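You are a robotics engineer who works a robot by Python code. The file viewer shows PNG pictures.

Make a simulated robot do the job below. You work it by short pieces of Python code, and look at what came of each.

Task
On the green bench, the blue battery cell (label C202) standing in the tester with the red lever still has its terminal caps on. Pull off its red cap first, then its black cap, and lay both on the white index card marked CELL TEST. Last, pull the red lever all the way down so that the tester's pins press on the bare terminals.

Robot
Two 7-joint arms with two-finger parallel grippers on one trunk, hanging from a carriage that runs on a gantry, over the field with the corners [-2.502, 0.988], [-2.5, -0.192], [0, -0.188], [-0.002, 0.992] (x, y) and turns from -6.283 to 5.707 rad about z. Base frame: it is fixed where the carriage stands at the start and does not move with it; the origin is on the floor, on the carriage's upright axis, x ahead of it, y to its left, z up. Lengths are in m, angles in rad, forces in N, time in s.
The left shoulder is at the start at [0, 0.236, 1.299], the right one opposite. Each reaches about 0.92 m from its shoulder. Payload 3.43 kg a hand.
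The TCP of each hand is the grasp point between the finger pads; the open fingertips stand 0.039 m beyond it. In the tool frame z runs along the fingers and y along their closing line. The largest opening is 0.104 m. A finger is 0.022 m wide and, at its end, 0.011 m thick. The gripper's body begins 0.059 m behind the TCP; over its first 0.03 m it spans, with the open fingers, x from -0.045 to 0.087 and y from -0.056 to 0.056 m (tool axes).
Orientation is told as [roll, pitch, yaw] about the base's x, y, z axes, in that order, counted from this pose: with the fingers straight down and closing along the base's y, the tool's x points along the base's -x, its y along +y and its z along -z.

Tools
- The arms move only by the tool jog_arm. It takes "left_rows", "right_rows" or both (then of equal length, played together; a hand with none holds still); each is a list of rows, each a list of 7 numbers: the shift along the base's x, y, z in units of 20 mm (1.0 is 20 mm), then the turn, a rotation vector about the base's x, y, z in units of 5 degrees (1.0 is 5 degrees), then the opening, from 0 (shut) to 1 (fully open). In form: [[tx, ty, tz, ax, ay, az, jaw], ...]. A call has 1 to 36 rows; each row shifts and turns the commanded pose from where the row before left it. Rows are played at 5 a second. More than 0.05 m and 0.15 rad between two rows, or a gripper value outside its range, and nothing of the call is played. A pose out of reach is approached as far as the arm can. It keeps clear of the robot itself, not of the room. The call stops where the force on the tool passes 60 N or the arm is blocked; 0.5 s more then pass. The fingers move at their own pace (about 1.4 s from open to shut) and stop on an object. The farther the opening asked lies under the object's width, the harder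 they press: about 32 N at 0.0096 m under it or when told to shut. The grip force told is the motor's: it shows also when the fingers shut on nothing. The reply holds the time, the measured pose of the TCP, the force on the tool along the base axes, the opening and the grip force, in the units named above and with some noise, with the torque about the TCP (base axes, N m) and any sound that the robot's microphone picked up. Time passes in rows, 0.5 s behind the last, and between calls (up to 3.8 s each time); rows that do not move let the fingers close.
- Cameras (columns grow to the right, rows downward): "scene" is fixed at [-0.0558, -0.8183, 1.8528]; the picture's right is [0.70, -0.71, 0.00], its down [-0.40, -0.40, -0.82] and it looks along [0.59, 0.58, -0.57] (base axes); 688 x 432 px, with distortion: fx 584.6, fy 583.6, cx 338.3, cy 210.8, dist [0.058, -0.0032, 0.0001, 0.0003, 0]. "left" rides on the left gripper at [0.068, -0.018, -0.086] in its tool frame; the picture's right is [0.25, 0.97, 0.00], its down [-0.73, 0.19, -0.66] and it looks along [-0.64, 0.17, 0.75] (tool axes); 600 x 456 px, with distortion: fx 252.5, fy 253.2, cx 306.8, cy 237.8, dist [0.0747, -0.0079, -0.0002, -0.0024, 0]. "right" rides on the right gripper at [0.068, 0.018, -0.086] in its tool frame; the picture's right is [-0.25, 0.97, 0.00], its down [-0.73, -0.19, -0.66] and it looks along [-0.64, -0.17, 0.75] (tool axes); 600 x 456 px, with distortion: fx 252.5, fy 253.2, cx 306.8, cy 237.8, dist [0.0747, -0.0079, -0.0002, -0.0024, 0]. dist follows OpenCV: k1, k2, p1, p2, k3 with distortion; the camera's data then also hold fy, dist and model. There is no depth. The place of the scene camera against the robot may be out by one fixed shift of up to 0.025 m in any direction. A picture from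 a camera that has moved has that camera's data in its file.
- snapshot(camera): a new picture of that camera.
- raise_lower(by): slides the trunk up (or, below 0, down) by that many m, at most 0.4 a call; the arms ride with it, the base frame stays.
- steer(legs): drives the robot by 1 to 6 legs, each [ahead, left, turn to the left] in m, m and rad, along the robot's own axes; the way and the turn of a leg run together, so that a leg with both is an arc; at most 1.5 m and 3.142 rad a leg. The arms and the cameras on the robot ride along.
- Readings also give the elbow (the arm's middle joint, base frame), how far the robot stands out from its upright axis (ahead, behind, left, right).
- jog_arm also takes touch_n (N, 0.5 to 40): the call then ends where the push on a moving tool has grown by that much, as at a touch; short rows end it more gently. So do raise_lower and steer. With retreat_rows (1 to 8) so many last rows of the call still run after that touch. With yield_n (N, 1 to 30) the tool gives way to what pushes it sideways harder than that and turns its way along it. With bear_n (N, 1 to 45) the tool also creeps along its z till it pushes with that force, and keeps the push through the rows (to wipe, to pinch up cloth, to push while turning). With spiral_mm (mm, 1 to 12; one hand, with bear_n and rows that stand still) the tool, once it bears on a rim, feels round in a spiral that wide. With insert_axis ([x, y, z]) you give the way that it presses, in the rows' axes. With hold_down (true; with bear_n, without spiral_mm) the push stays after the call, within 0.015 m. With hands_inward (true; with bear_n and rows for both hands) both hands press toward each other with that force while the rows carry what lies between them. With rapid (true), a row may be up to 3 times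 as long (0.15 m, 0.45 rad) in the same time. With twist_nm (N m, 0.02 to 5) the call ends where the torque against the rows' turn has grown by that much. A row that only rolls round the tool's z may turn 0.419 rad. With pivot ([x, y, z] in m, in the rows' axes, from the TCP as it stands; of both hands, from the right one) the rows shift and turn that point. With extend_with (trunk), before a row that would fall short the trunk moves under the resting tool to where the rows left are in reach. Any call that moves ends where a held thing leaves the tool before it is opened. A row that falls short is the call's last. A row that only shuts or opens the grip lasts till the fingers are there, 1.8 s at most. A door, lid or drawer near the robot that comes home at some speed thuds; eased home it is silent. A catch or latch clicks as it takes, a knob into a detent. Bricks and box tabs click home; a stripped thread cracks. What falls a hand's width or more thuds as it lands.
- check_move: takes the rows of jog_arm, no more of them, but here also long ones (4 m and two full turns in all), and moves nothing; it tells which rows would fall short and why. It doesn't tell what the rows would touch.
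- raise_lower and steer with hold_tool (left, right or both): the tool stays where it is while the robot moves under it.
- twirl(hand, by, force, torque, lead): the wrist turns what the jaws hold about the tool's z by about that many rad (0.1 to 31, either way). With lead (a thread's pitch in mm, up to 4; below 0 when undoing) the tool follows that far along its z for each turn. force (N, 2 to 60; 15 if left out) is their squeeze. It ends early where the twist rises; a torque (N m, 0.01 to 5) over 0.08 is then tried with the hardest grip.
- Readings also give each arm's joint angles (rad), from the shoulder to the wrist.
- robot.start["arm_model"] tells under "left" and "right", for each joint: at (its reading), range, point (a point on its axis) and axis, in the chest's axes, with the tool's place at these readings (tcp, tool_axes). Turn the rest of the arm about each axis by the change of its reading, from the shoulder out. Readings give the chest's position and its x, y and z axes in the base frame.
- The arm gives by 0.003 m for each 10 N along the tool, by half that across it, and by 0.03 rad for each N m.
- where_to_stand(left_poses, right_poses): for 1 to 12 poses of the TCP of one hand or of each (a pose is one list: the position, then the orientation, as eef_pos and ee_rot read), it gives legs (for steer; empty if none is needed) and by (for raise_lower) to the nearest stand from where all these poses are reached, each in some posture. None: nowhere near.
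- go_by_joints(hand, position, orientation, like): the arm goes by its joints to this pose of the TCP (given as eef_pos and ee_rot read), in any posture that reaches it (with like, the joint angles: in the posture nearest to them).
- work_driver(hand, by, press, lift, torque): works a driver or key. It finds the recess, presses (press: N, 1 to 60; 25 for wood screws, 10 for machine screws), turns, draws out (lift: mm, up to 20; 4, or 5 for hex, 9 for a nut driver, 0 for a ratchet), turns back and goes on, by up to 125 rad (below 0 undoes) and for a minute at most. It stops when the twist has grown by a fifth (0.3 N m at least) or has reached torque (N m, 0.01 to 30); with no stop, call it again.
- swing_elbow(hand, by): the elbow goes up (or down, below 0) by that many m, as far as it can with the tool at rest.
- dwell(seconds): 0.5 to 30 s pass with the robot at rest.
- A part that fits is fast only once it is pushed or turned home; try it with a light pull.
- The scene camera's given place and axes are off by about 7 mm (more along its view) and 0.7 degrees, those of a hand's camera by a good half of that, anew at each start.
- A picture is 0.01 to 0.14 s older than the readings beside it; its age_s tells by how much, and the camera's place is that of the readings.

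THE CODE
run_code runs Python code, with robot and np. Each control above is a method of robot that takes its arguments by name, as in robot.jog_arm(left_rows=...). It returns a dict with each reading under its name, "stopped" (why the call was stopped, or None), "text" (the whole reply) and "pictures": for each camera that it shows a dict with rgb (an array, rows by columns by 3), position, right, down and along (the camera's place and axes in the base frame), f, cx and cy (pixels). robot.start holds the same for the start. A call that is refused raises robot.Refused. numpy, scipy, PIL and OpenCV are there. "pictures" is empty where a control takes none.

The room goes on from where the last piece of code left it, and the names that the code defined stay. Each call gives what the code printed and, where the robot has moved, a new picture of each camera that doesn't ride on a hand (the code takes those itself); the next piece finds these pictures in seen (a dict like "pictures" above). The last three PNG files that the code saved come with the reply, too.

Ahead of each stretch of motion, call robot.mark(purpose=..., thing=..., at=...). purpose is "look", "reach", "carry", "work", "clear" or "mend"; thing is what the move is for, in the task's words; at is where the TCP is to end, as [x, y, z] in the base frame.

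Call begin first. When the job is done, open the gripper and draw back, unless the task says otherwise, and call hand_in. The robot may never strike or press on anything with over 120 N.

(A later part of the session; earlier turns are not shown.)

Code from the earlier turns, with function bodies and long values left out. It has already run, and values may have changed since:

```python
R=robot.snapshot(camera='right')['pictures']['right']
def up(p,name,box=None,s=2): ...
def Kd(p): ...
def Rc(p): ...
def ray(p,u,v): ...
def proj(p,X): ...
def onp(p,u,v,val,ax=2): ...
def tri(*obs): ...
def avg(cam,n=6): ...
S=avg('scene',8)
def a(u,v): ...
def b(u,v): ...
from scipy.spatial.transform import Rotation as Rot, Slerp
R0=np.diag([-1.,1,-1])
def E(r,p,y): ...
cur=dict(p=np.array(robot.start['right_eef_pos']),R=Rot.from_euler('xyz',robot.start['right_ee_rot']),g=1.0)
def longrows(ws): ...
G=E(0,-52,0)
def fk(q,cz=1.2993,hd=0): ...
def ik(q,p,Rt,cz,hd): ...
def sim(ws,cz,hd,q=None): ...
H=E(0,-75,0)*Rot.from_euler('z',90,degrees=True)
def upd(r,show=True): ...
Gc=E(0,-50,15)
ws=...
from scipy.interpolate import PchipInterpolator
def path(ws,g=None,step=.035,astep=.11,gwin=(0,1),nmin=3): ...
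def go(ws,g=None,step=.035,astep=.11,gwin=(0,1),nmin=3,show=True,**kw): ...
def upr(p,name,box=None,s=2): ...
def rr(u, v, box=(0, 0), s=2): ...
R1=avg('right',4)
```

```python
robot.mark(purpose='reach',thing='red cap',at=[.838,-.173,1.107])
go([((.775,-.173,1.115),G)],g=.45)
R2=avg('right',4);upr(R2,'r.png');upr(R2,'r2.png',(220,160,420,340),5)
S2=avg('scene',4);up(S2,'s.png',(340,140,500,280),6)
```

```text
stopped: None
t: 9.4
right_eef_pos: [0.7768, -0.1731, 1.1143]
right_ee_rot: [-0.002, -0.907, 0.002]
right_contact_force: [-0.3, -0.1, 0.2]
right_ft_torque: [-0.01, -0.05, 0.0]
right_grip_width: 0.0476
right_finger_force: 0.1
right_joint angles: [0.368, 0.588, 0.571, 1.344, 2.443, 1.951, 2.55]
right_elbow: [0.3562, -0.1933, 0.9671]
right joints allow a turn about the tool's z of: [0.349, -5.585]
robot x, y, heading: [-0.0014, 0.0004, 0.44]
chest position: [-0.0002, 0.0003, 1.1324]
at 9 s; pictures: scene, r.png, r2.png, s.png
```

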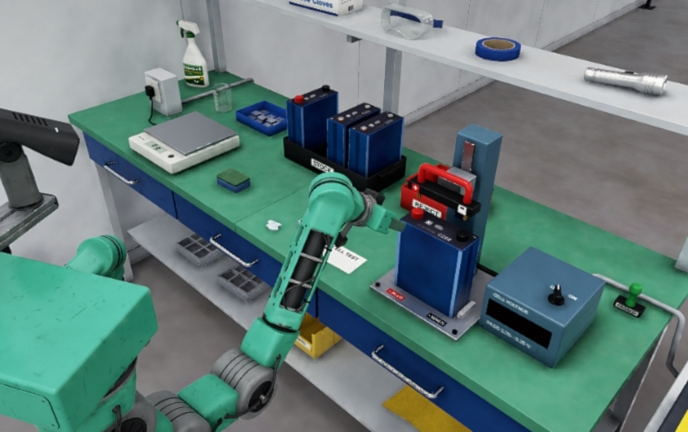

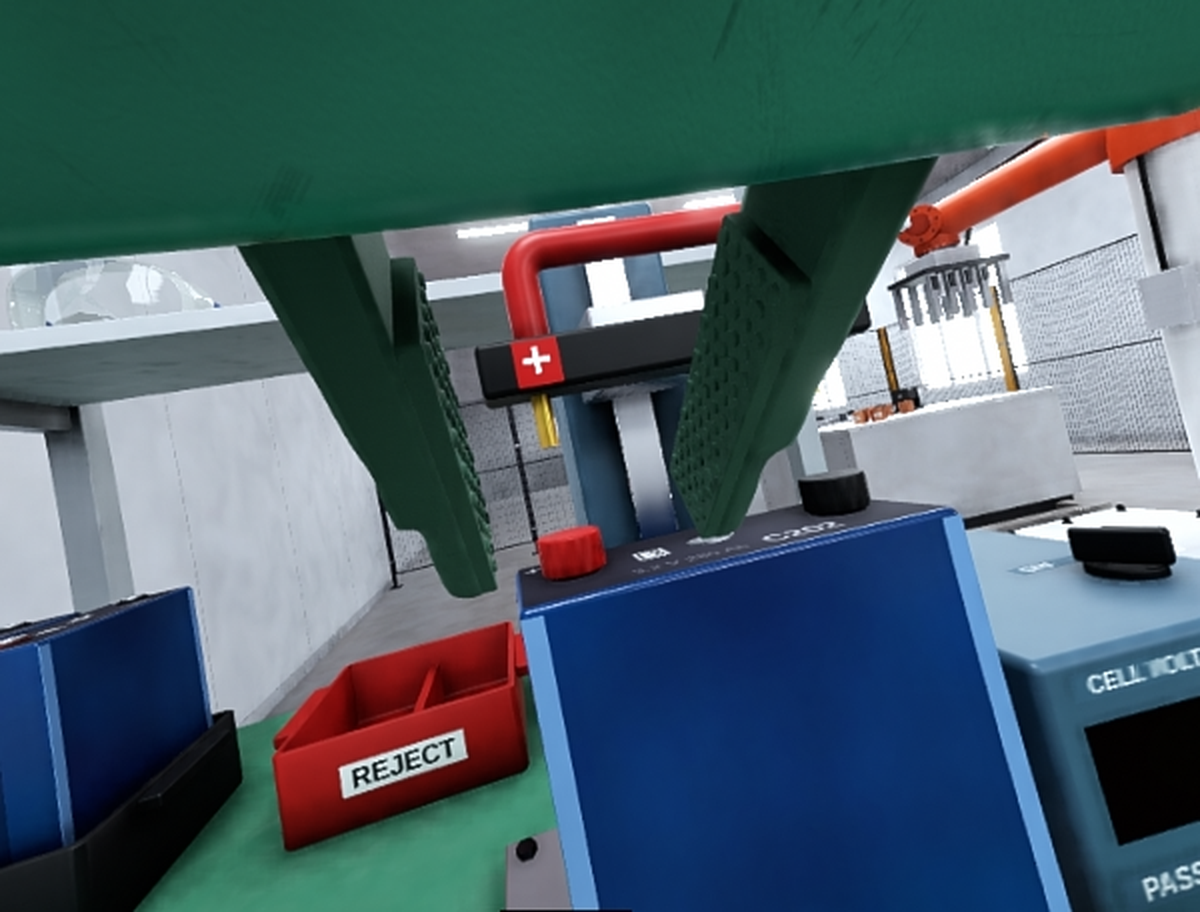

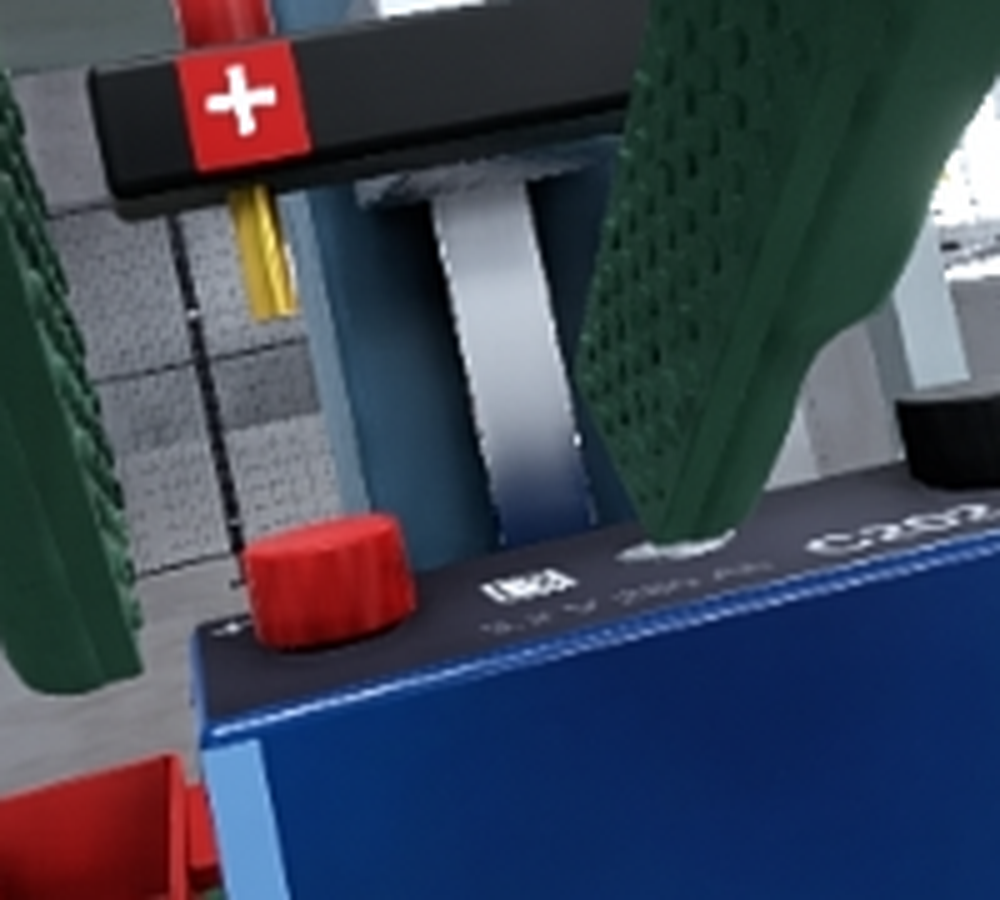

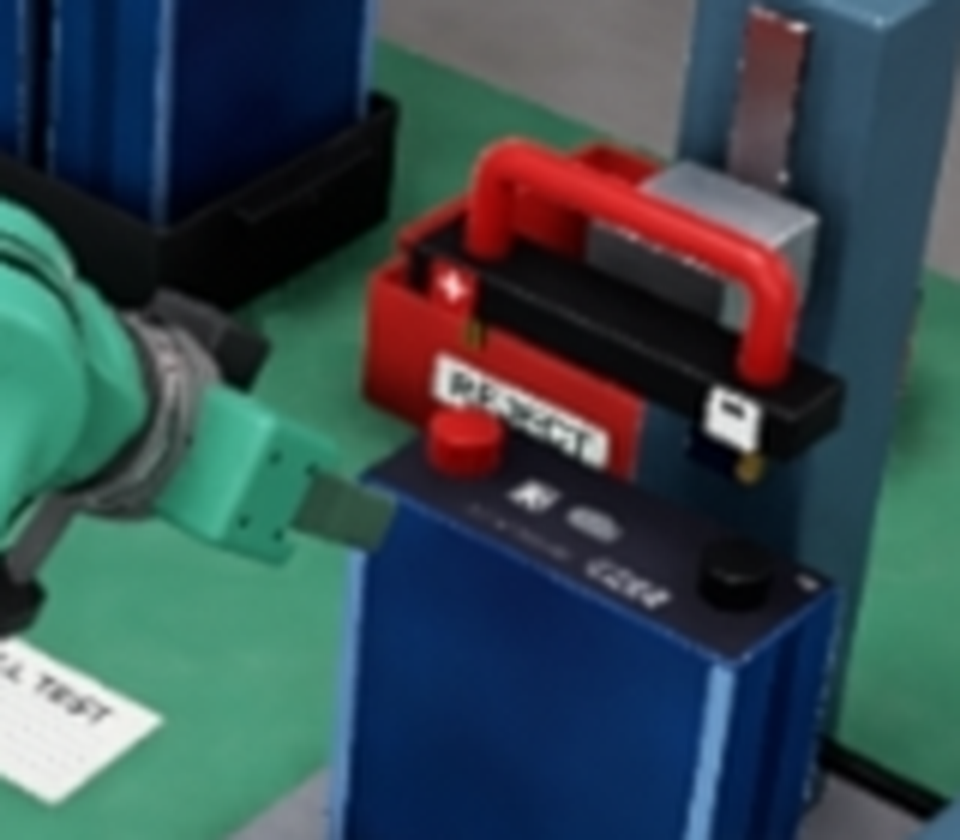

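```python
from scipy.optimize import least_squares
r1=lambda u,v:rr(u,v,(240,140),6); r2=lambda u,v:rr(u,v,(220,160),5)
V=dict(S=S,R0=R,R1=R1,R2=R2)
OB=dict(
 redtop=dict(S=a(263,708),R1=r1(255,735),R2=r2(322,536)),
 pin=dict(S=a(273,612),R1=r1(218,581),R2=r2(276,317)),
 plus=dict(S=a(247,547),R1=r1(198,435),R2=r2(241,100)),
 tl=dict(S=a(140,770),R1=r1(170,862),R2=r2(202,733)),
 tr=dict(S=a(572,982),R1=r1(912,690),R2=rr(957,509)),
 qr=dict(S=a(343,790),R1=r1(402,772),R2=r2(530,586)),
 blktop=dict(S=a(579,865),R2=rr(831,476)),
 br=dict(S=b(760,442),R1=rr(860,821)),
 plate=dict(S=b(780,545),R1=rr(988,860)),
 bolt=dict(S=b(773,508),R1=rr(940,840)),
 bolt2=dict(R1=rr(536,746),R2=rr(526,849)),
 rej=dict(S=a(328,689),R1=rr(444,700),R2=rr(404,764)),
 hd1=dict(S=(373,355),R0=(396,273.5)),hd2=dict(S=b(668,833),R0=(306,289)),
 mbox=dict(S=(1106/2-.5,735/2-.5),R1=rr(1105,719)),
 coltop=dict(S=a(748,240),R1=r1(424,66),R2=rr(648,202)),
)
Tm=cur['R'].as_matrix()@R0
print('cam in tool',Tm.T@(R2['position']-cur['p']))
for sy in (1,-1):
  for sx in (1,-1):
    X=cur['p']+Tm@np.array([.011*sx,.0238*sy,.039]);u=proj(R2,X)[0];print(sy,sx,((np.array([599,455])-u+.5)-[220,160])*5,(proj(S,X)[0]+.5-[340,140])*6)
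def adj(p,x):
    q=dict(p);Rm=Rc(p);q['position']=p['position']+Rm@x[:3];Rn=Rm@Rot.from_rotvec(x[3:6]).as_matrix()
    q['right'],q['down'],q['along']=Rn.T;return q
FIX=[]
def ba():
    names=list(OB);X0=[tri(*[(V[k],*uv) for k,uv in OB[n].items()])[0] for n in names]
    def res(x):
        W={k:adj(p,x[:6] if k=='S' else x[6:12]) for k,p in V.items()}
        r=[x[:3]/.013,x[3:6]/.009,x[6:9]/.003,x[9:12]/.005]
        for i,n in enumerate(names):
            for k,uv in OB[n].items(): r.append((proj(W[k],x[12+3*i:15+3*i])[0]-uv)/.5)
        for k,X,uv,sg in FIX: r.append((proj(W[k],X)[0]-uv)/sg)
        return np.concatenate(r)
    s=least_squares(res,np.r_[np.zeros(12),np.ravel(X0)],loss='soft_l1',x_scale=.01)
    print(s.cost,s.x[:6],s.x[6:12]);PT={n:s.x[12+3*i:15+3*i] for i,n in enumerate(names)}
    for n in names:print(n,PT[n])
    if FIX:print(s.fun[-2*len(FIX):])
    return s.x[:6],s.x[6:12],PT
xs,xh,PT=ba()
```

```text
cam in tool [ 0.0672  0.0185 -0.0882]
1 1 [176.086  710.0225] [315.9593 490.8334]
1 -1 [146.3292 526.3319] [341.5165 438.6368]
-1 1 [609.3317 602.6296] [414.8023 542.969 ]
-1 -1 [539.6696 438.6774] [441.0565 489.7215]
16.96065676130189 [ 0.016  -0.0047  0.0194  0.0009  0.0035  0.0091] [ 0.0004 -0.0002  0.0099  0.0041  0.0083  0.0062]
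redtop [ 0.8892 -0.1742  1.0835]
pin [ 0.8905 -0.1738  1.1209]
plus [ 0.8724 -0.174   1.1548]
tl [ 0.8566 -0.1496  1.0659]
tr [ 0.8555 -0.3195  1.0658]
qr [ 0.8899 -0.2075  1.0671]
blktop [ 0.8904 -0.2959  1.0827]
br [ 0.8551 -0.3188  0.8666]
plate [ 0.8098 -0.3613  0.8654]
bolt [ 0.8246 -0.3473  0.8688]
bolt2 [ 1.036  -0.1189  0.8723]
rej [ 1.1518 -0.0217  0.8905]
hd1 [ 0.7279 -0.1924  0.751 ]
hd2 [ 0.7261 -0.3725  0.754 ]
mbox [ 0.8955 -0.5498  0.8534]
coltop [ 0.9771 -0.2729  1.26  ]
at 9 s; pictures: none, as the robot has not moved
```

```python
TC=dict(R2);TC['position']=np.array([.068,.018,-.086])
Rn=R0.T@Rc(R);TC['right'],TC['down'],TC['along']=Rn.T
def sh(dy):
    q=dict(TC);q['position']=TC['position']-[0,dy,0];return q
print('lower corner',tri((sh(.052),820/2-.5,271/2-.5),(sh(-.052),405/2-.5,377/2-.5),(sh(.0238),*r2(143,672)),(sh(-.0238),*r2(651,541))))
print('upper corner',tri((sh(.052),820/2-.5,357/2-.5),(sh(-.052),442/2-.5,440/2-.5),(sh(-.0238),*r2(577,372))))
print('pad root',tri((sh(.052),990/2-.5,462/2-.5),(sh(-.052),266/2-.5,597/2-.5),(sh(.0238),*rr(415,259)),(sh(-.0238),*rr(790,284))))
upr(R,'r.png',(50,100,520,350),3)
up(R1,'r2.png',(170,130,420,370),4)
```

```text
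lower corner (array([ 0.0153, -0.    ,  0.0276]), [array([2.1, 5.7]), array([-2.,  5.]), array([-3.3, -3.8]), array([ 2.8, -6.5])])
upper corner (array([-0.005 , -0.0006,  0.0275]), [array([0. , 3.5]), array([-2.2,  4.3]), array([ 1.7, -7.5])])
pad root (array([ 0.016 , -0.0001, -0.0448]), [array([18.7, 27.1]), array([-16.4,  24.6]), array([ -9.8, -48.7]), array([ 3.5, -7.3])])
at 9 s; pictures: r.png, r2.png
```

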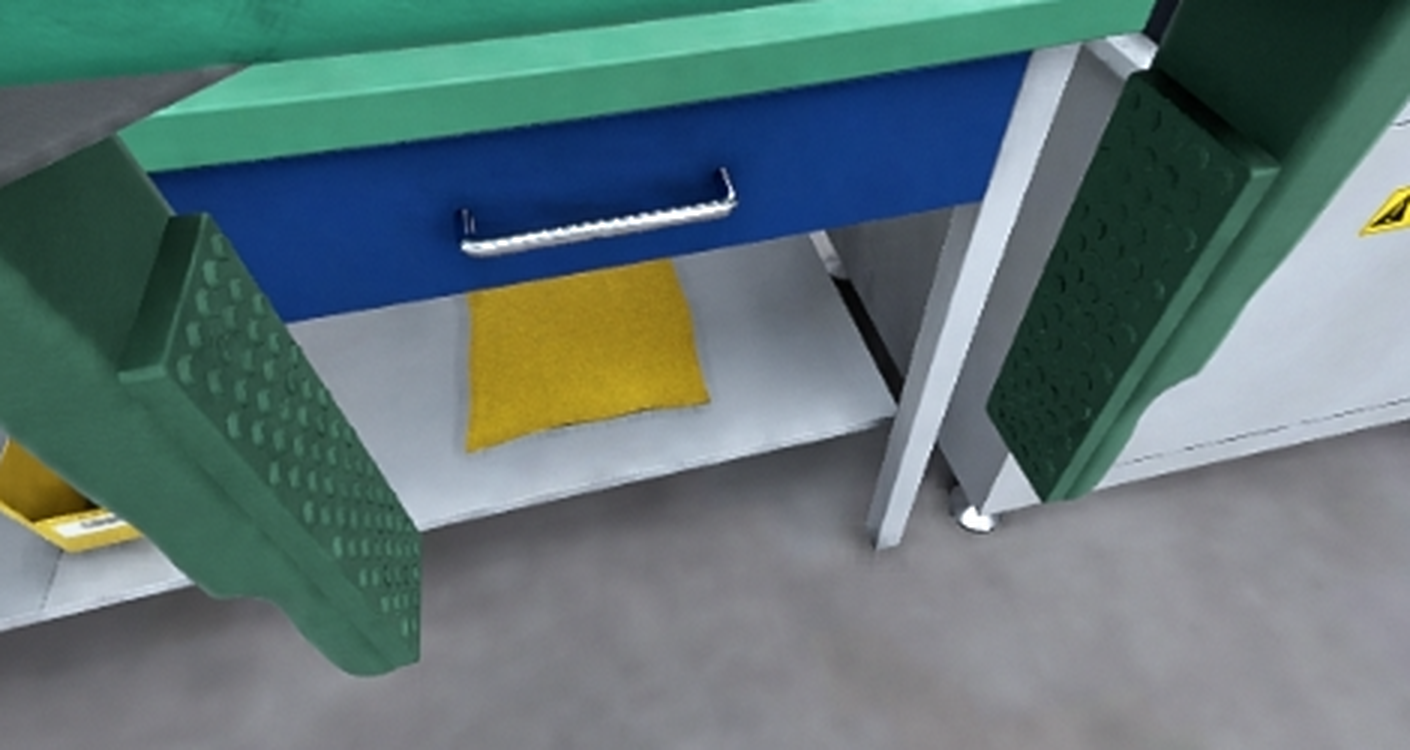

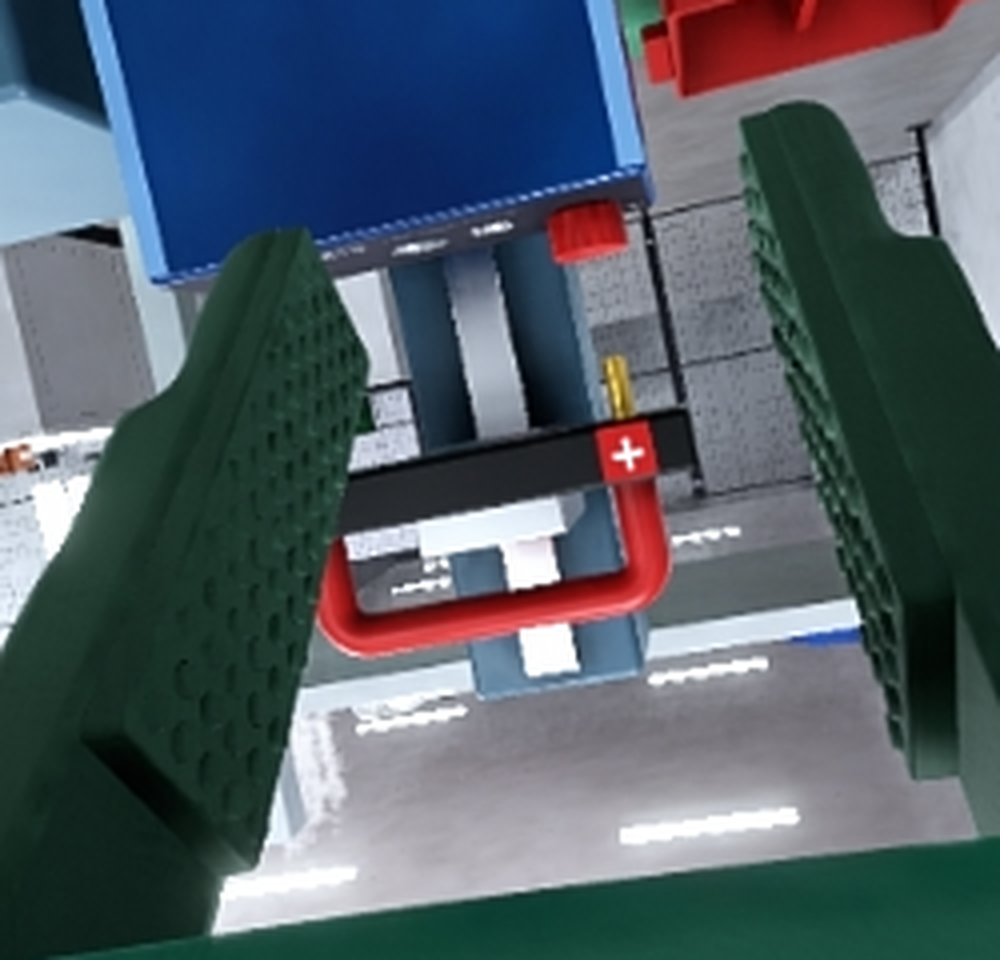

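```python
print('open lower',tri((sh(.052),820/2-.5,271/2-.5),(sh(-.052),405/2-.5,377/2-.5)))
print('open upper',tri((sh(.052),820/2-.5,357/2-.5),(sh(-.052),442/2-.5,440/2-.5)))
print('open root',tri((sh(.052),990/2-.5,462/2-.5),(sh(-.052),266/2-.5,597/2-.5)))
print('open root up',tri((sh(.052),*rr(205,213,(50,100),3)),(sh(-.052),*rr(1135,72,(50,100),3))))
print('47 lower',tri((sh(.0238),*r2(143,672)),(sh(-.0238),*r2(651,541))))
c=lambda u,v:(170+u/4-.5,130+v/4-.5)
print('50 lower',tri((sh(.0254),*c(738,122)),(sh(-.0254),*c(307,229))))
print('50 root',tri((sh(.0254),*c(905,598)),(sh(-.0254),*c(120,745))))
print('50 root up',tri((sh(.0254),*c(915,778)),(sh(-.0254),*c(254,868))))
```

```text
open lower (array([0.0161, 0.0002, 0.0314]), [array([0. , 0.5]), array([-0.2, -0.4])])
open upper (array([-0.0046,  0.0001,  0.0304]), [array([-0.1, -0.4]), array([0.1, 0.4])])
open root (array([ 0.0165,  0.0004, -0.0366]), [array([0.3, 1.2]), array([-0.1, -1. ])])
open root up (array([-0.004 ,  0.0004, -0.0371]), [array([0.1, 0.3]), array([-0. , -0.3])])
47 lower (array([0.0169, 0.0007, 0.0188]), [array([0.1, 0.8]), array([-0.2, -0.7])])
50 lower (array([0.0167, 0.0005, 0.02  ]), [array([0. , 0.3]), array([-0.1, -0.3])])
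50 root (array([ 0.0176,  0.001 , -0.0479]), [array([0.6, 2.5]), array([-0.2, -2.3])])
50 root up (array([-0.0025,  0.0009, -0.0473]), [array([0. , 0.1]), array([-0. , -0.1])])
at 9 s; pictures: none, as the robot has not moved
```

```python
T0=Rot.from_euler('xyz',robot.start['right_ee_rot']).as_matrix()@R0
p0=R['position']-T0@np.array([.068,.018,-.086])
FIX=[('R0',p0+T0@np.array(X),uv,1.5) for X,uv in [((.0105,.052,.0385),(409.5,135)),((.0105,-.052,.0385),(202,188)),((-.0105,.052,.0385),(409.5,178)),((-.0105,-.052,.0385),(220.5,219.5))]]
xs,xh,PT=ba()
SA=adj(S,xs)
for zb in (.853,.858):
    card=np.array([onp(SA,*b(*q),zb) for q in [(66,118),(158,54),(337,150),(246,220)]]);print(card,card.mean(0),np.linalg.norm(card-np.roll(card,1,0),axis=1))
    print('edge',onp(SA,*b(0,182),zb),onp(adj(R,xh),492,319,zb))
for sx in (1,-1):
    X=cur['p']+Tm@np.array([.011*sx,-.034,.0265]);print((proj(SA,X)[0]+.5-[340,140])*6)
for y in (-.173,-.14,-.11): print(Tm.T@(onp(SA,384,198,y,1)-cur['p']))
up(S2,'s.png',(310,165,430,265),9)
up(S,'s2.png',(230,310,350,432),8)
up(S,'s3.png',(110,200,230,330),8)
```

```text
17.519505928590185 [ 0.0154 -0.005   0.021   0.0001  0.0039  0.0088] [-0.0003 -0.0003  0.0094  0.004   0.0086  0.0045]
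redtop [ 0.8882 -0.1748  1.0834]
pin [ 0.8896 -0.1743  1.1208]
plus [ 0.8715 -0.1745  1.1546]
tl [ 0.8557 -0.1502  1.0658]
tr [ 0.8545 -0.3199  1.0659]
qr [ 0.8889 -0.208   1.0671]
blktop [ 0.8893 -0.2963  1.0828]
br [ 0.8538 -0.3195  0.8672]
plate [ 0.8086 -0.3619  0.8661]
bolt [ 0.8234 -0.3479  0.8694]
bolt2 [ 1.0353 -0.1198  0.872 ]
rej [ 1.1504 -0.0227  0.8903]
hd1 [ 0.7278 -0.1926  0.7508]
hd2 [ 0.7256 -0.3729  0.7545]
mbox [ 0.8942 -0.55    0.8544]
coltop [ 0.976  -0.2731  1.2597]
[ 0.243   0.2061 -0.3717  0.109  -0.2837 -0.6811  0.3441  0.2964]
[[ 0.8108  0.1     0.853 ]
 [ 0.8859  0.104   0.853 ]
 [ 0.8917 -0.0244  0.853 ]
 [ 0.8165 -0.0283  0.853 ]] [0.8512 0.0378 0.853 ] [0.1285 0.0752 0.1285 0.0753]
edge [0.7494 0.0864 0.853 ] [ 0.7486 -0.0753  0.853 ]
[[ 0.8066  0.0954  0.858 ]
 [ 0.8813  0.0993  0.858 ]
 [ 0.887  -0.0284  0.858 ]
 [ 0.8122 -0.0323  0.858 ]] [0.8468 0.0335 0.858 ] [0.1278 0.0748 0.1279 0.0749]
edge [0.7455 0.0818 0.858 ] [ 0.7391 -0.0796  0.858 ]
[372.6719 561.706 ]
[399.131  506.7178]
[-0.0426  0.     -0.0453]
[-0.0408  0.0331  0.0082]
[-0.0392  0.0631  0.0568]
at 9 s; pictures: s.png, s2.png, s3.png
```

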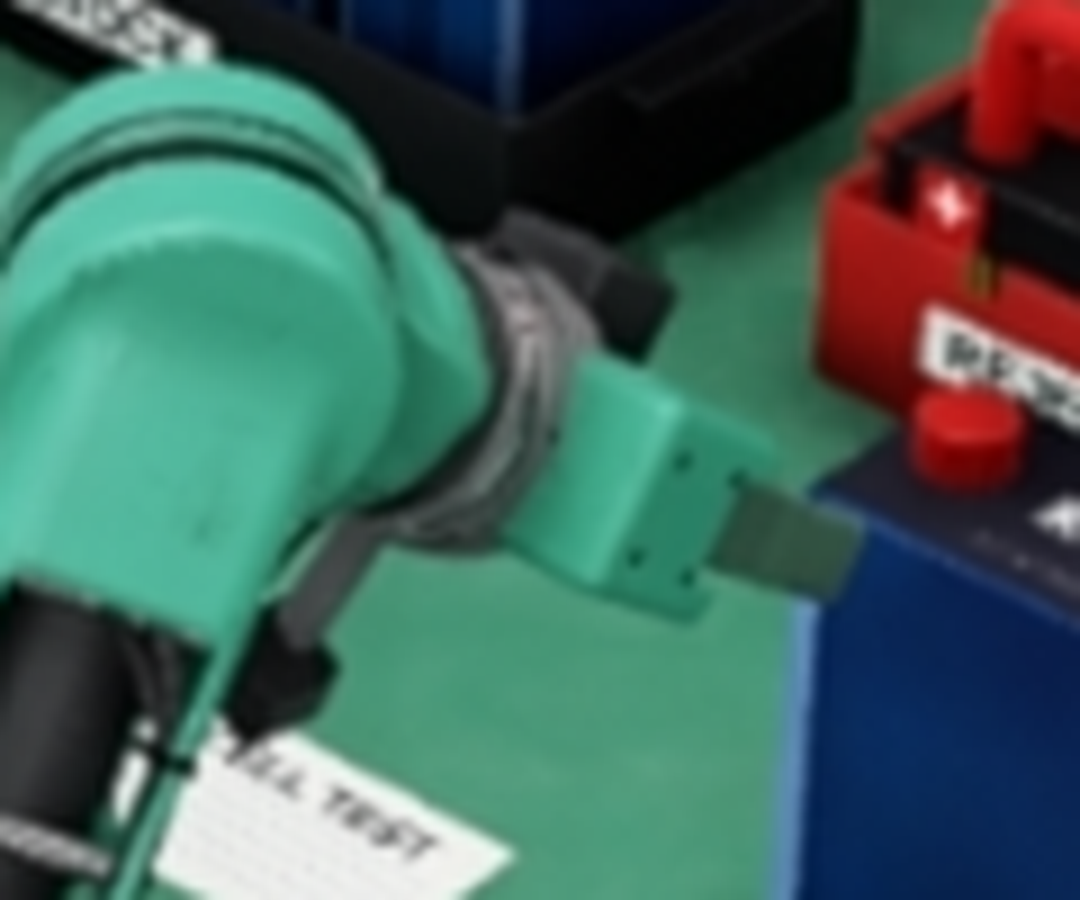

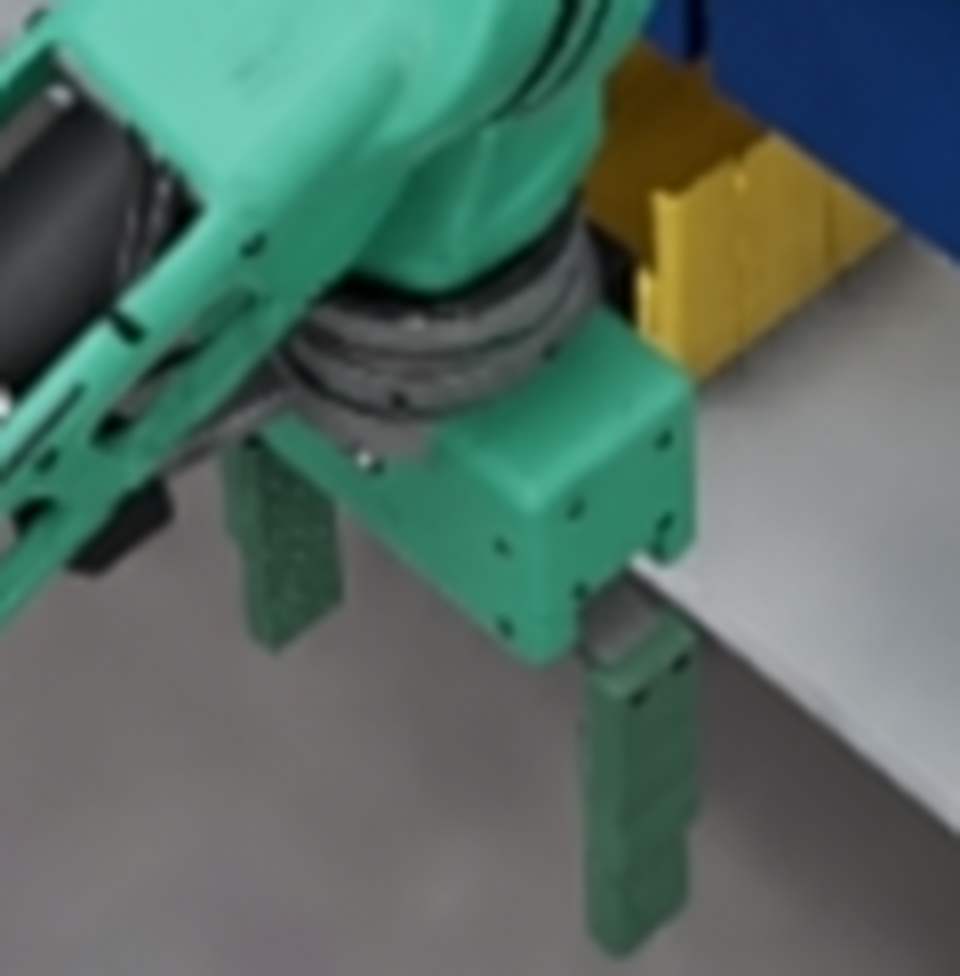

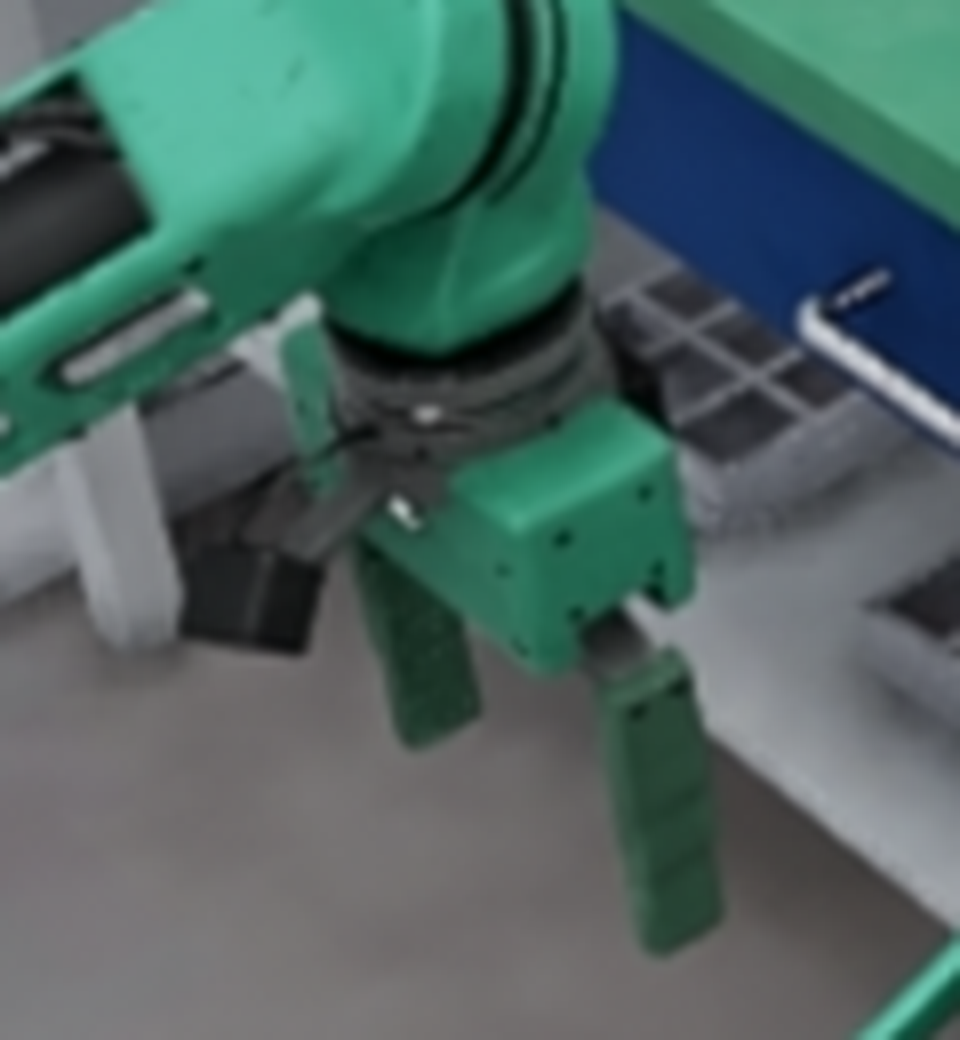

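```python
G=E(0,-55,0)
robot.mark(purpose='reach',thing='red cap',at=[.878,-.1745,1.090])
go([((.84,-.1745,1.098),G)],g=.33,step=.025)
R3=avg('right',4);upr(R3,'r.png');upr(R3,'r2.png',(220,160,420,340),5);p3,Q3=cur['p'].copy(),cur['R']
S2=avg('scene',4);up(S2,'s.png',(340,140,500,280),6)
```

```text
stopped: None
t: 10.8
right_eef_pos: [0.8406, -0.1737, 1.0997]
right_ee_rot: [0.004, -0.952, -0.003]
right_contact_force: [0.6, 0.5, 0.0]
right_ft_torque: [-0.03, 0.02, -0.02]
right_grip_width: 0.0357
right_finger_force: 0.0
right_joint angles: [0.379, 0.731, 0.438, 1.189, 2.576, 1.688, 2.681]
right_elbow: [0.3708, -0.1948, 0.9832]
right joints allow a turn about the tool's z of: [0.349, -5.76]
robot x, y, heading: [-0.0014, 0.0004, 0.44]
chest position: [-0.0002, 0.0002, 1.1324]
at 11 s; pictures: scene, r.png, r2.png, s.png
```

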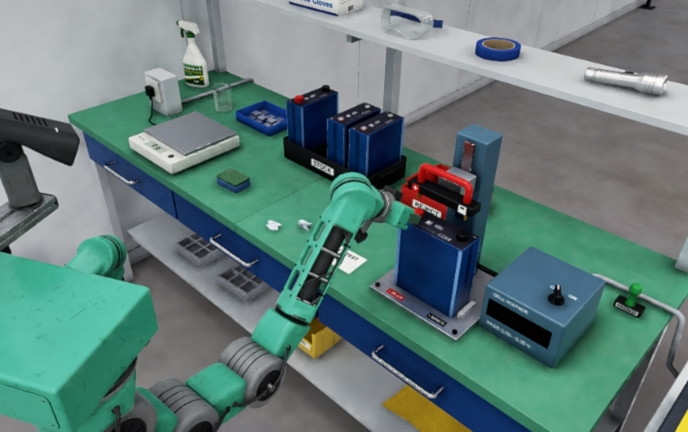

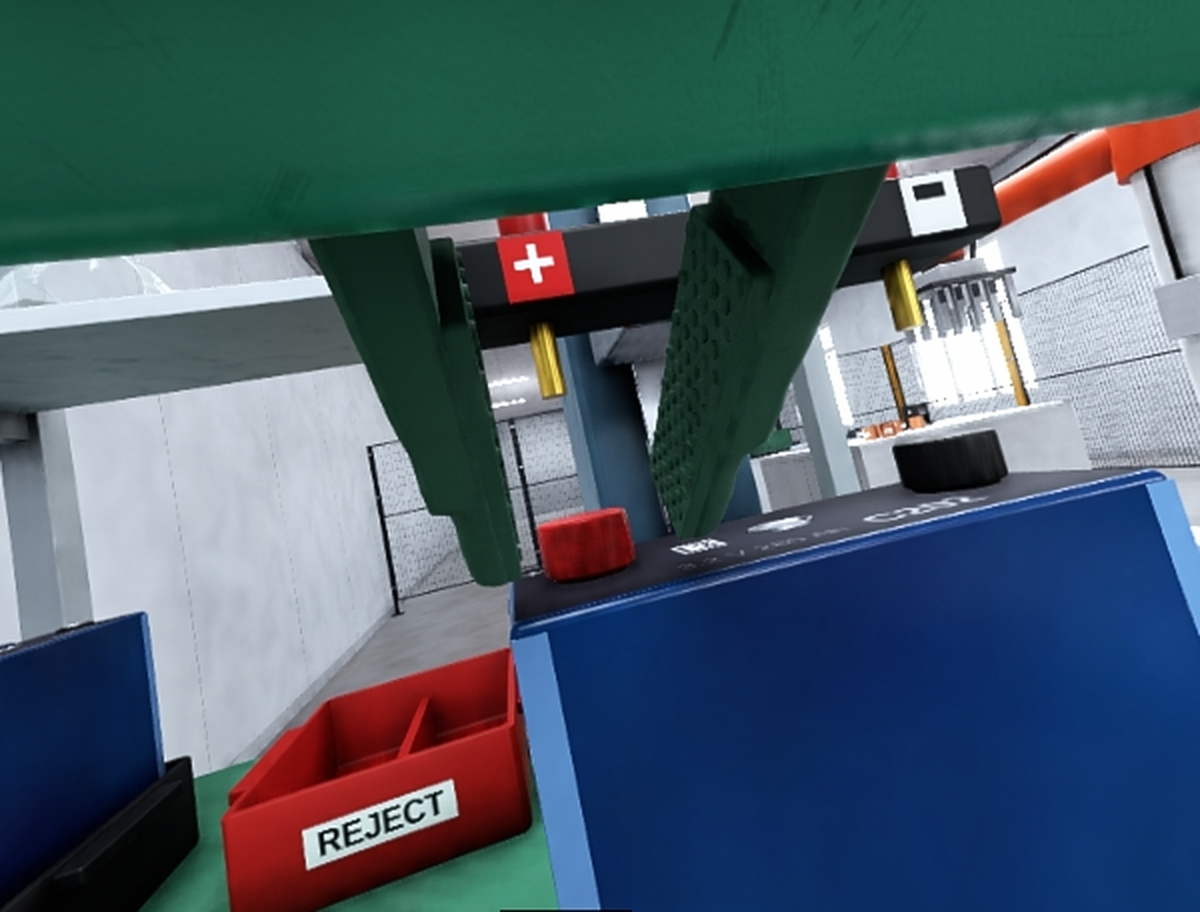

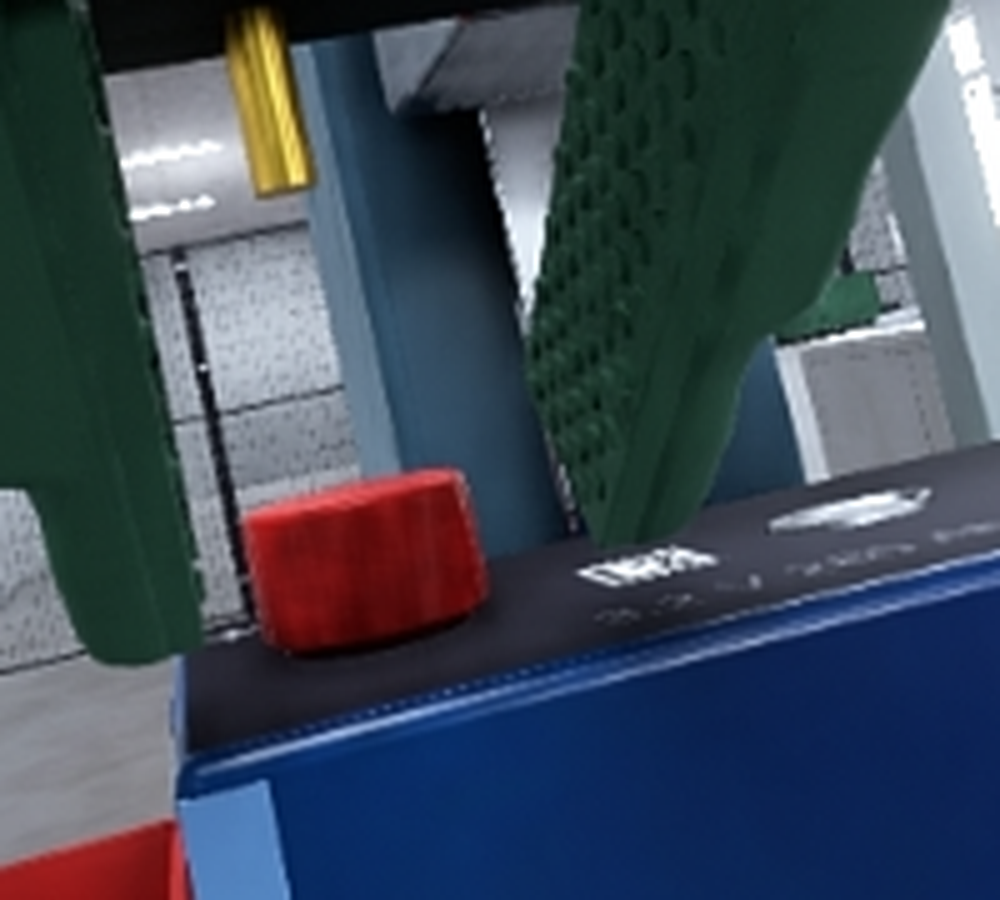

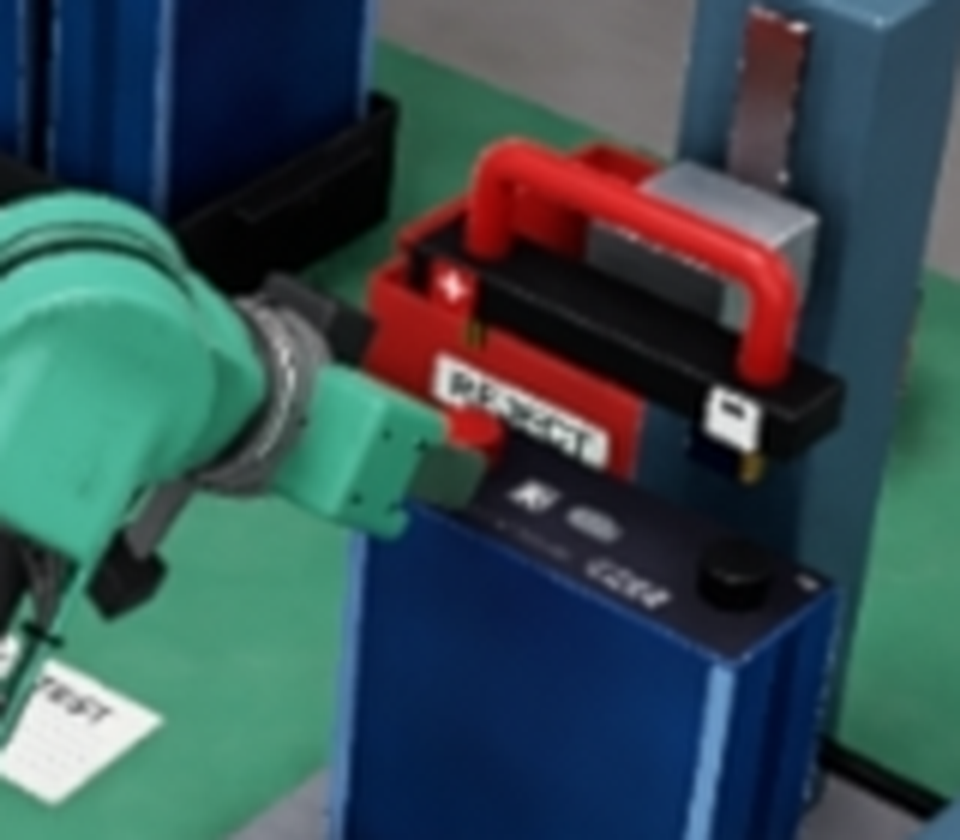

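```python
V['R3']=R3
for n,uv in dict(redtop=r2(352,491),pin=r2(284,193),plus=rr(534,264),tl=r2(181,770),tr=rr(1167,473),qr=r2(648,568),blktop=rr(944,438),rej=rr(380,824)).items(): OB[n]['R3']=uv
OB['pinB']=dict(S=a(592,768),R3=rr(910,328));OB['minus']=dict(S=a(577,688),R3=rr(929,191))
xs,xh,PT=ba();SA=adj(S,xs)
TCn=TC;TC=adj(TCn,xh)
print('open',tri((sh(.052),820/2-.5,271/2-.5),(sh(-.052),405/2-.5,377/2-.5)))
print('50',tri((sh(.0254),*c(738,122)),(sh(-.0254),*c(307,229))))
print('47',tri((sh(.0238),*r2(143,672)),(sh(-.0238),*r2(651,541))))
print('35',tri((sh(.0178),*r2(205,652)),(sh(-.0178),*r2(594,547))))
A3=adj(R3,xh)
for q in ((243,517),(464,470),(272,645),(489,597)): print(onp(A3,*r2(*q),PT['redtop'][0],0))
```

```text
23.768800888767494 [ 0.0225 -0.0054  0.0125  0.0009 -0.0005  0.0101] [-0.0005 -0.0003  0.0097  0.0044  0.0099  0.0063]
redtop [ 0.8918 -0.1746  1.0831]
pin [ 0.8936 -0.1743  1.1207]
plus [ 0.8749 -0.1747  1.155 ]
tl [ 0.8589 -0.1502  1.0651]
tr [ 0.8582 -0.3219  1.0645]
qr [ 0.8924 -0.2085  1.0662]
blktop [ 0.8928 -0.2978  1.0822]
br [ 0.8568 -0.3201  0.8649]
plate [ 0.8113 -0.3629  0.8637]
bolt [ 0.8263 -0.3488  0.8671]
bolt2 [ 1.0359 -0.119   0.8718]
rej [ 1.154  -0.0206  0.8894]
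hd1 [ 0.7297 -0.192   0.7493]
hd2 [ 0.7283 -0.3735  0.7515]
mbox [ 0.8978 -0.5522  0.8517]
coltop [ 0.9798 -0.2745  1.2609]
pinB [ 0.893  -0.297   1.1202]
minus [ 0.8758 -0.2985  1.1576]
[ 0.3411  0.0334 -0.5787  0.2203 -0.1855 -0.7902  0.2008  0.4459]
open (array([ 0.0103, -0.0001,  0.0394]), [array([-0. ,  0.1]), array([-0. , -0.1])])
50 (array([ 0.0109, -0.0001,  0.028 ]), [array([-0.,  0.]), array([-0. , -0.1])])
47 (array([0.0111, 0.    , 0.0268]), [array([0.1, 0.5]), array([-0.2, -0.5])])
35 (array([0.0122, 0.0004, 0.0235]), [array([0.2, 0.9]), array([-0.3, -0.9])])
[ 0.8918 -0.1611  1.0832]
[ 0.8918 -0.1885  1.0826]
[ 0.8918 -0.1614  1.068 ]
[ 0.8918 -0.188   1.0673]
at 11 s; pictures: none, as the robot has not moved
```

```python
robot.mark(purpose='reach',thing='red cap',at=[.883,-.1747,1.0905])
go([((.883,-.1747,1.0905),G)],step=.015,touch_n=5)
R4=avg('right',3);upr(R4,'r.png');upr(R4,'r2.png',(220,160,420,340),5)
S2=avg('scene',4);up(S2,'s.png',(340,140,500,280),6)
```

```text
stopped: stopped in row 5 (right hand): the force on the tool changed by as much as was asked; the commanded pose now lies on the row's line, as far along as the tool got
t: 13.4
right_eef_pos: [0.8809, -0.175, 1.0903]
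right_ee_rot: [0.005, -0.966, -0.002]
right_contact_force: [0.5, -0.1, 0.1]
right_ft_torque: [0.03, -0.04, -0.01]
right_grip_width: 0.0357
right_finger_force: 0.1
right_joint angles: [0.386, 0.855, 0.351, 1.049, 2.642, 1.536, 2.742]
right_elbow: [0.3878, -0.1923, 1.0039]
right joints allow a turn about the tool's z of: [0.175, -5.76]
robot x, y, heading: [-0.0014, 0.0004, 0.44]
chest position: [-0.0001, 0.0002, 1.1323]
stopped in row 5 (right hand): the force on the tool changed by as much as was asked; the commanded pose now lies on the row's line, as far along as the tool got
at 13 s; pictures: scene, r.png, r2.png, s.png
```

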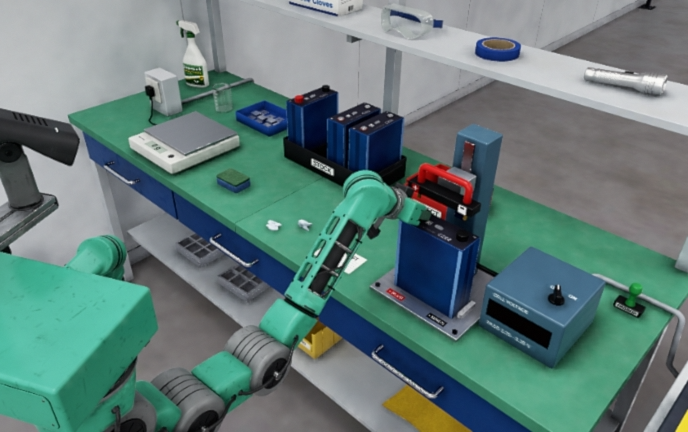

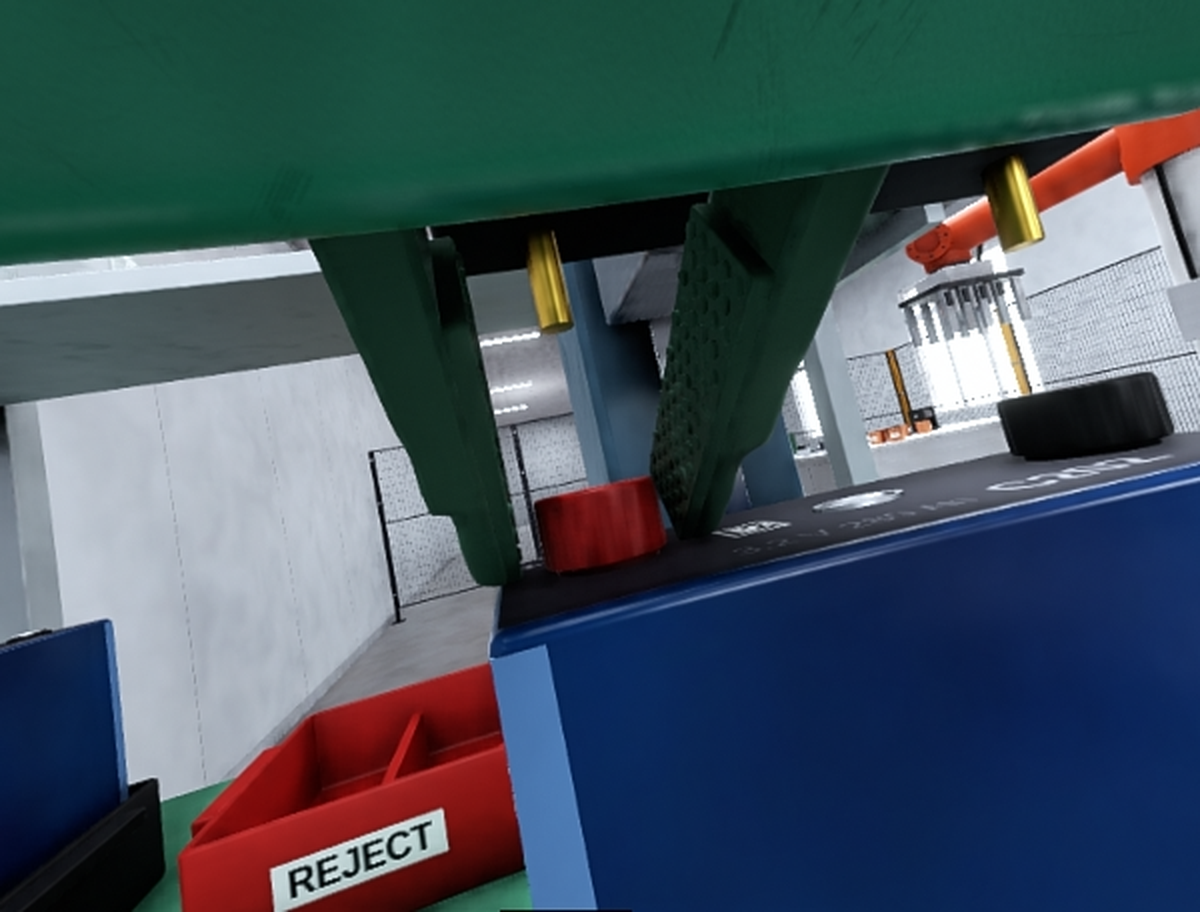

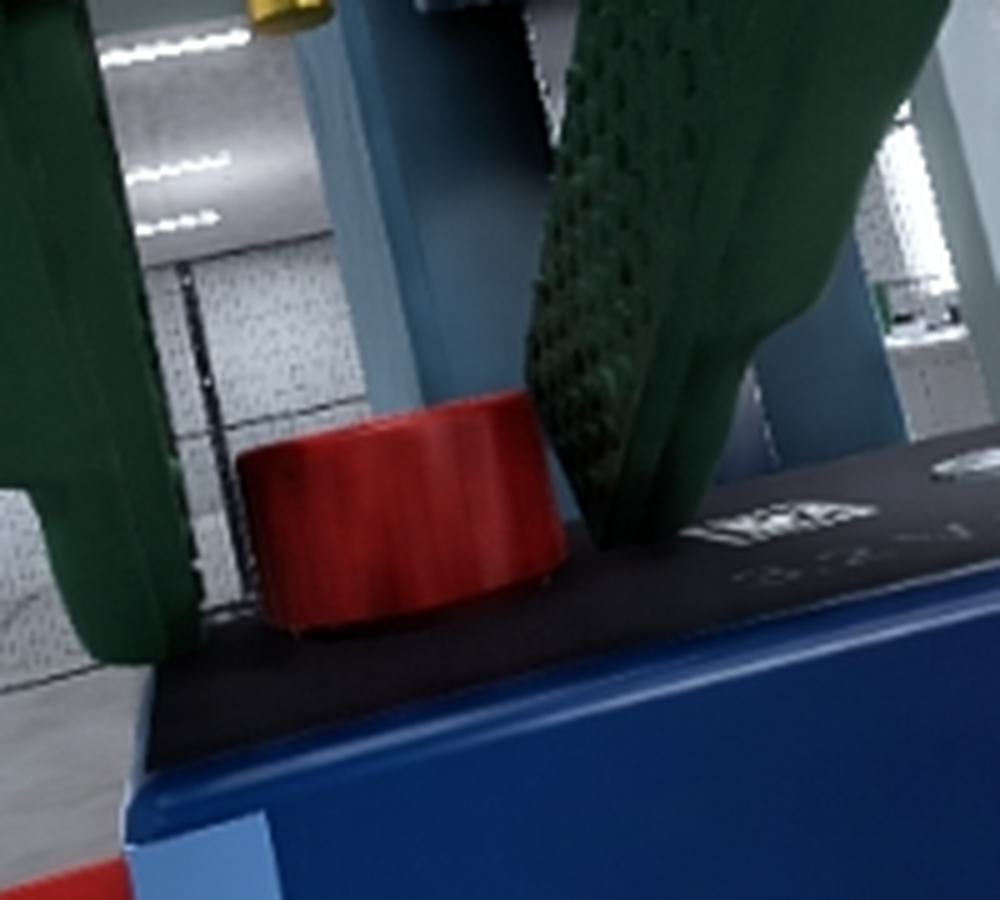

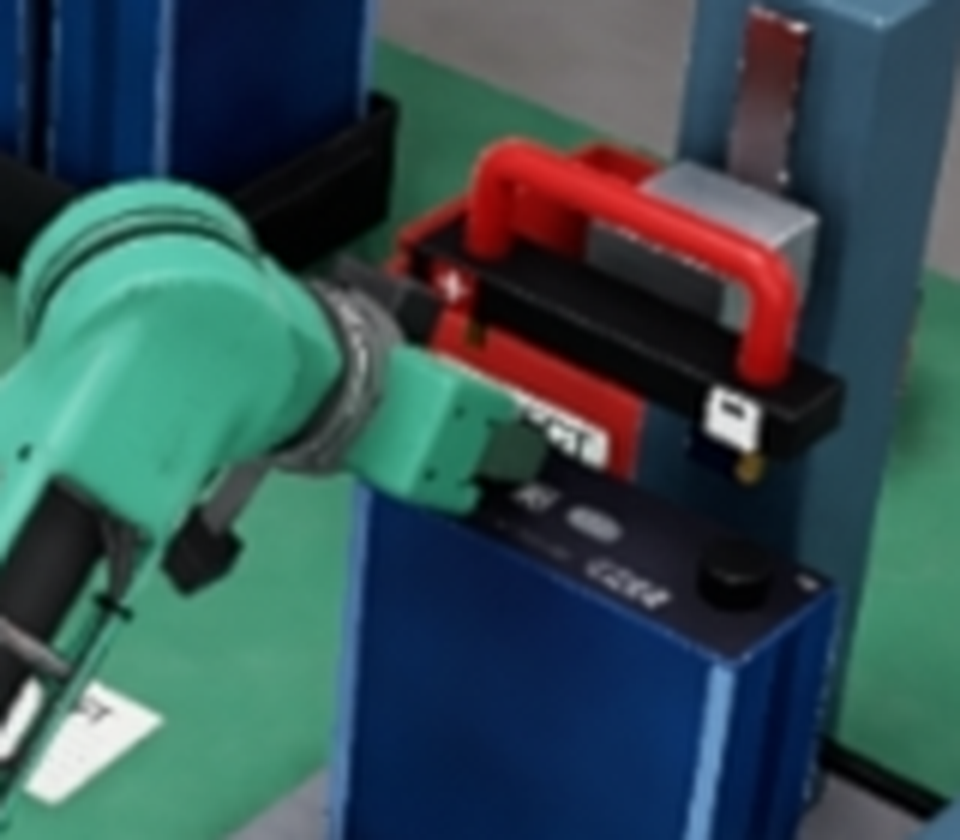

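```python
robot.mark(purpose='work',thing='red cap',at=[.883,-.175,1.109])
r=upd(robot.jog_arm(right_rows=[[.1,0,.04,0,0,0,.29],[0,0,0,0,0,0,.15],[0,0,0,0,0,0,.15]]));cur['g']=.15
R5=avg('right',2);upr(R5,'r.png',(220,140,420,320),4)
pg=cur['p'].copy()
if r['stopped'] is None and .02<r['right_grip_width']<.03:
    r=upd(robot.jog_arm(right_rows=[[0,0,.15,0,0,0,.15]]*6,touch_n=35))
R6=avg('right',2);upr(R6,'r2.png',(220,140,420,320),4)
S2=avg('scene',3);up(S2,'s.png',(340,140,500,280),5)
```

```text
stopped: None
t: 14.6
right_eef_pos: [0.88, -0.1755, 1.0892]
right_ee_rot: [0.005, -0.968, -0.002]
right_contact_force: [0.0, 1.1, -0.8]
right_mean force: [0.0, -0.36, 0.4]
right_ft_torque: [0.01, 0.03, 0.0]
right_grip_width: 0.0274
right_finger_force: 32.0
right_joint angles: [0.386, 0.857, 0.349, 1.045, 2.644, 1.532, 2.742]
right_elbow: [0.387, -0.1955, 1.0024]
right joints allow a turn about the tool's z of: [0.175, -5.76]
robot x, y, heading: [-0.0014, 0.0004, 0.44]
chest position: [-0.0001, 0.0002, 1.1323]
heard: pop
stopped: None
t: 16.3
right_eef_pos: [0.8806, -0.1749, 1.1085]
right_ee_rot: [0.004, -0.968, -0.002]
right_contact_force: [0.1, -0.2, -0.5]
right_ft_torque: [0.0, 0.0, -0.01]
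right_grip_width: 0.0274
right_finger_force: 32.4
right_joint angles: [0.386, 0.895, 0.356, 1.023, 2.634, 1.562, 2.73]
right_elbow: [0.3928, -0.192, 1.0157]
right joints allow a turn about the tool's z of: [0.175, -5.76]
robot x, y, heading: [-0.0014, 0.0004, 0.44]
chest position: [-0.0002, 0.0002, 1.1324]
at 16 s; pictures: scene, r.png, r2.png, s.png
```

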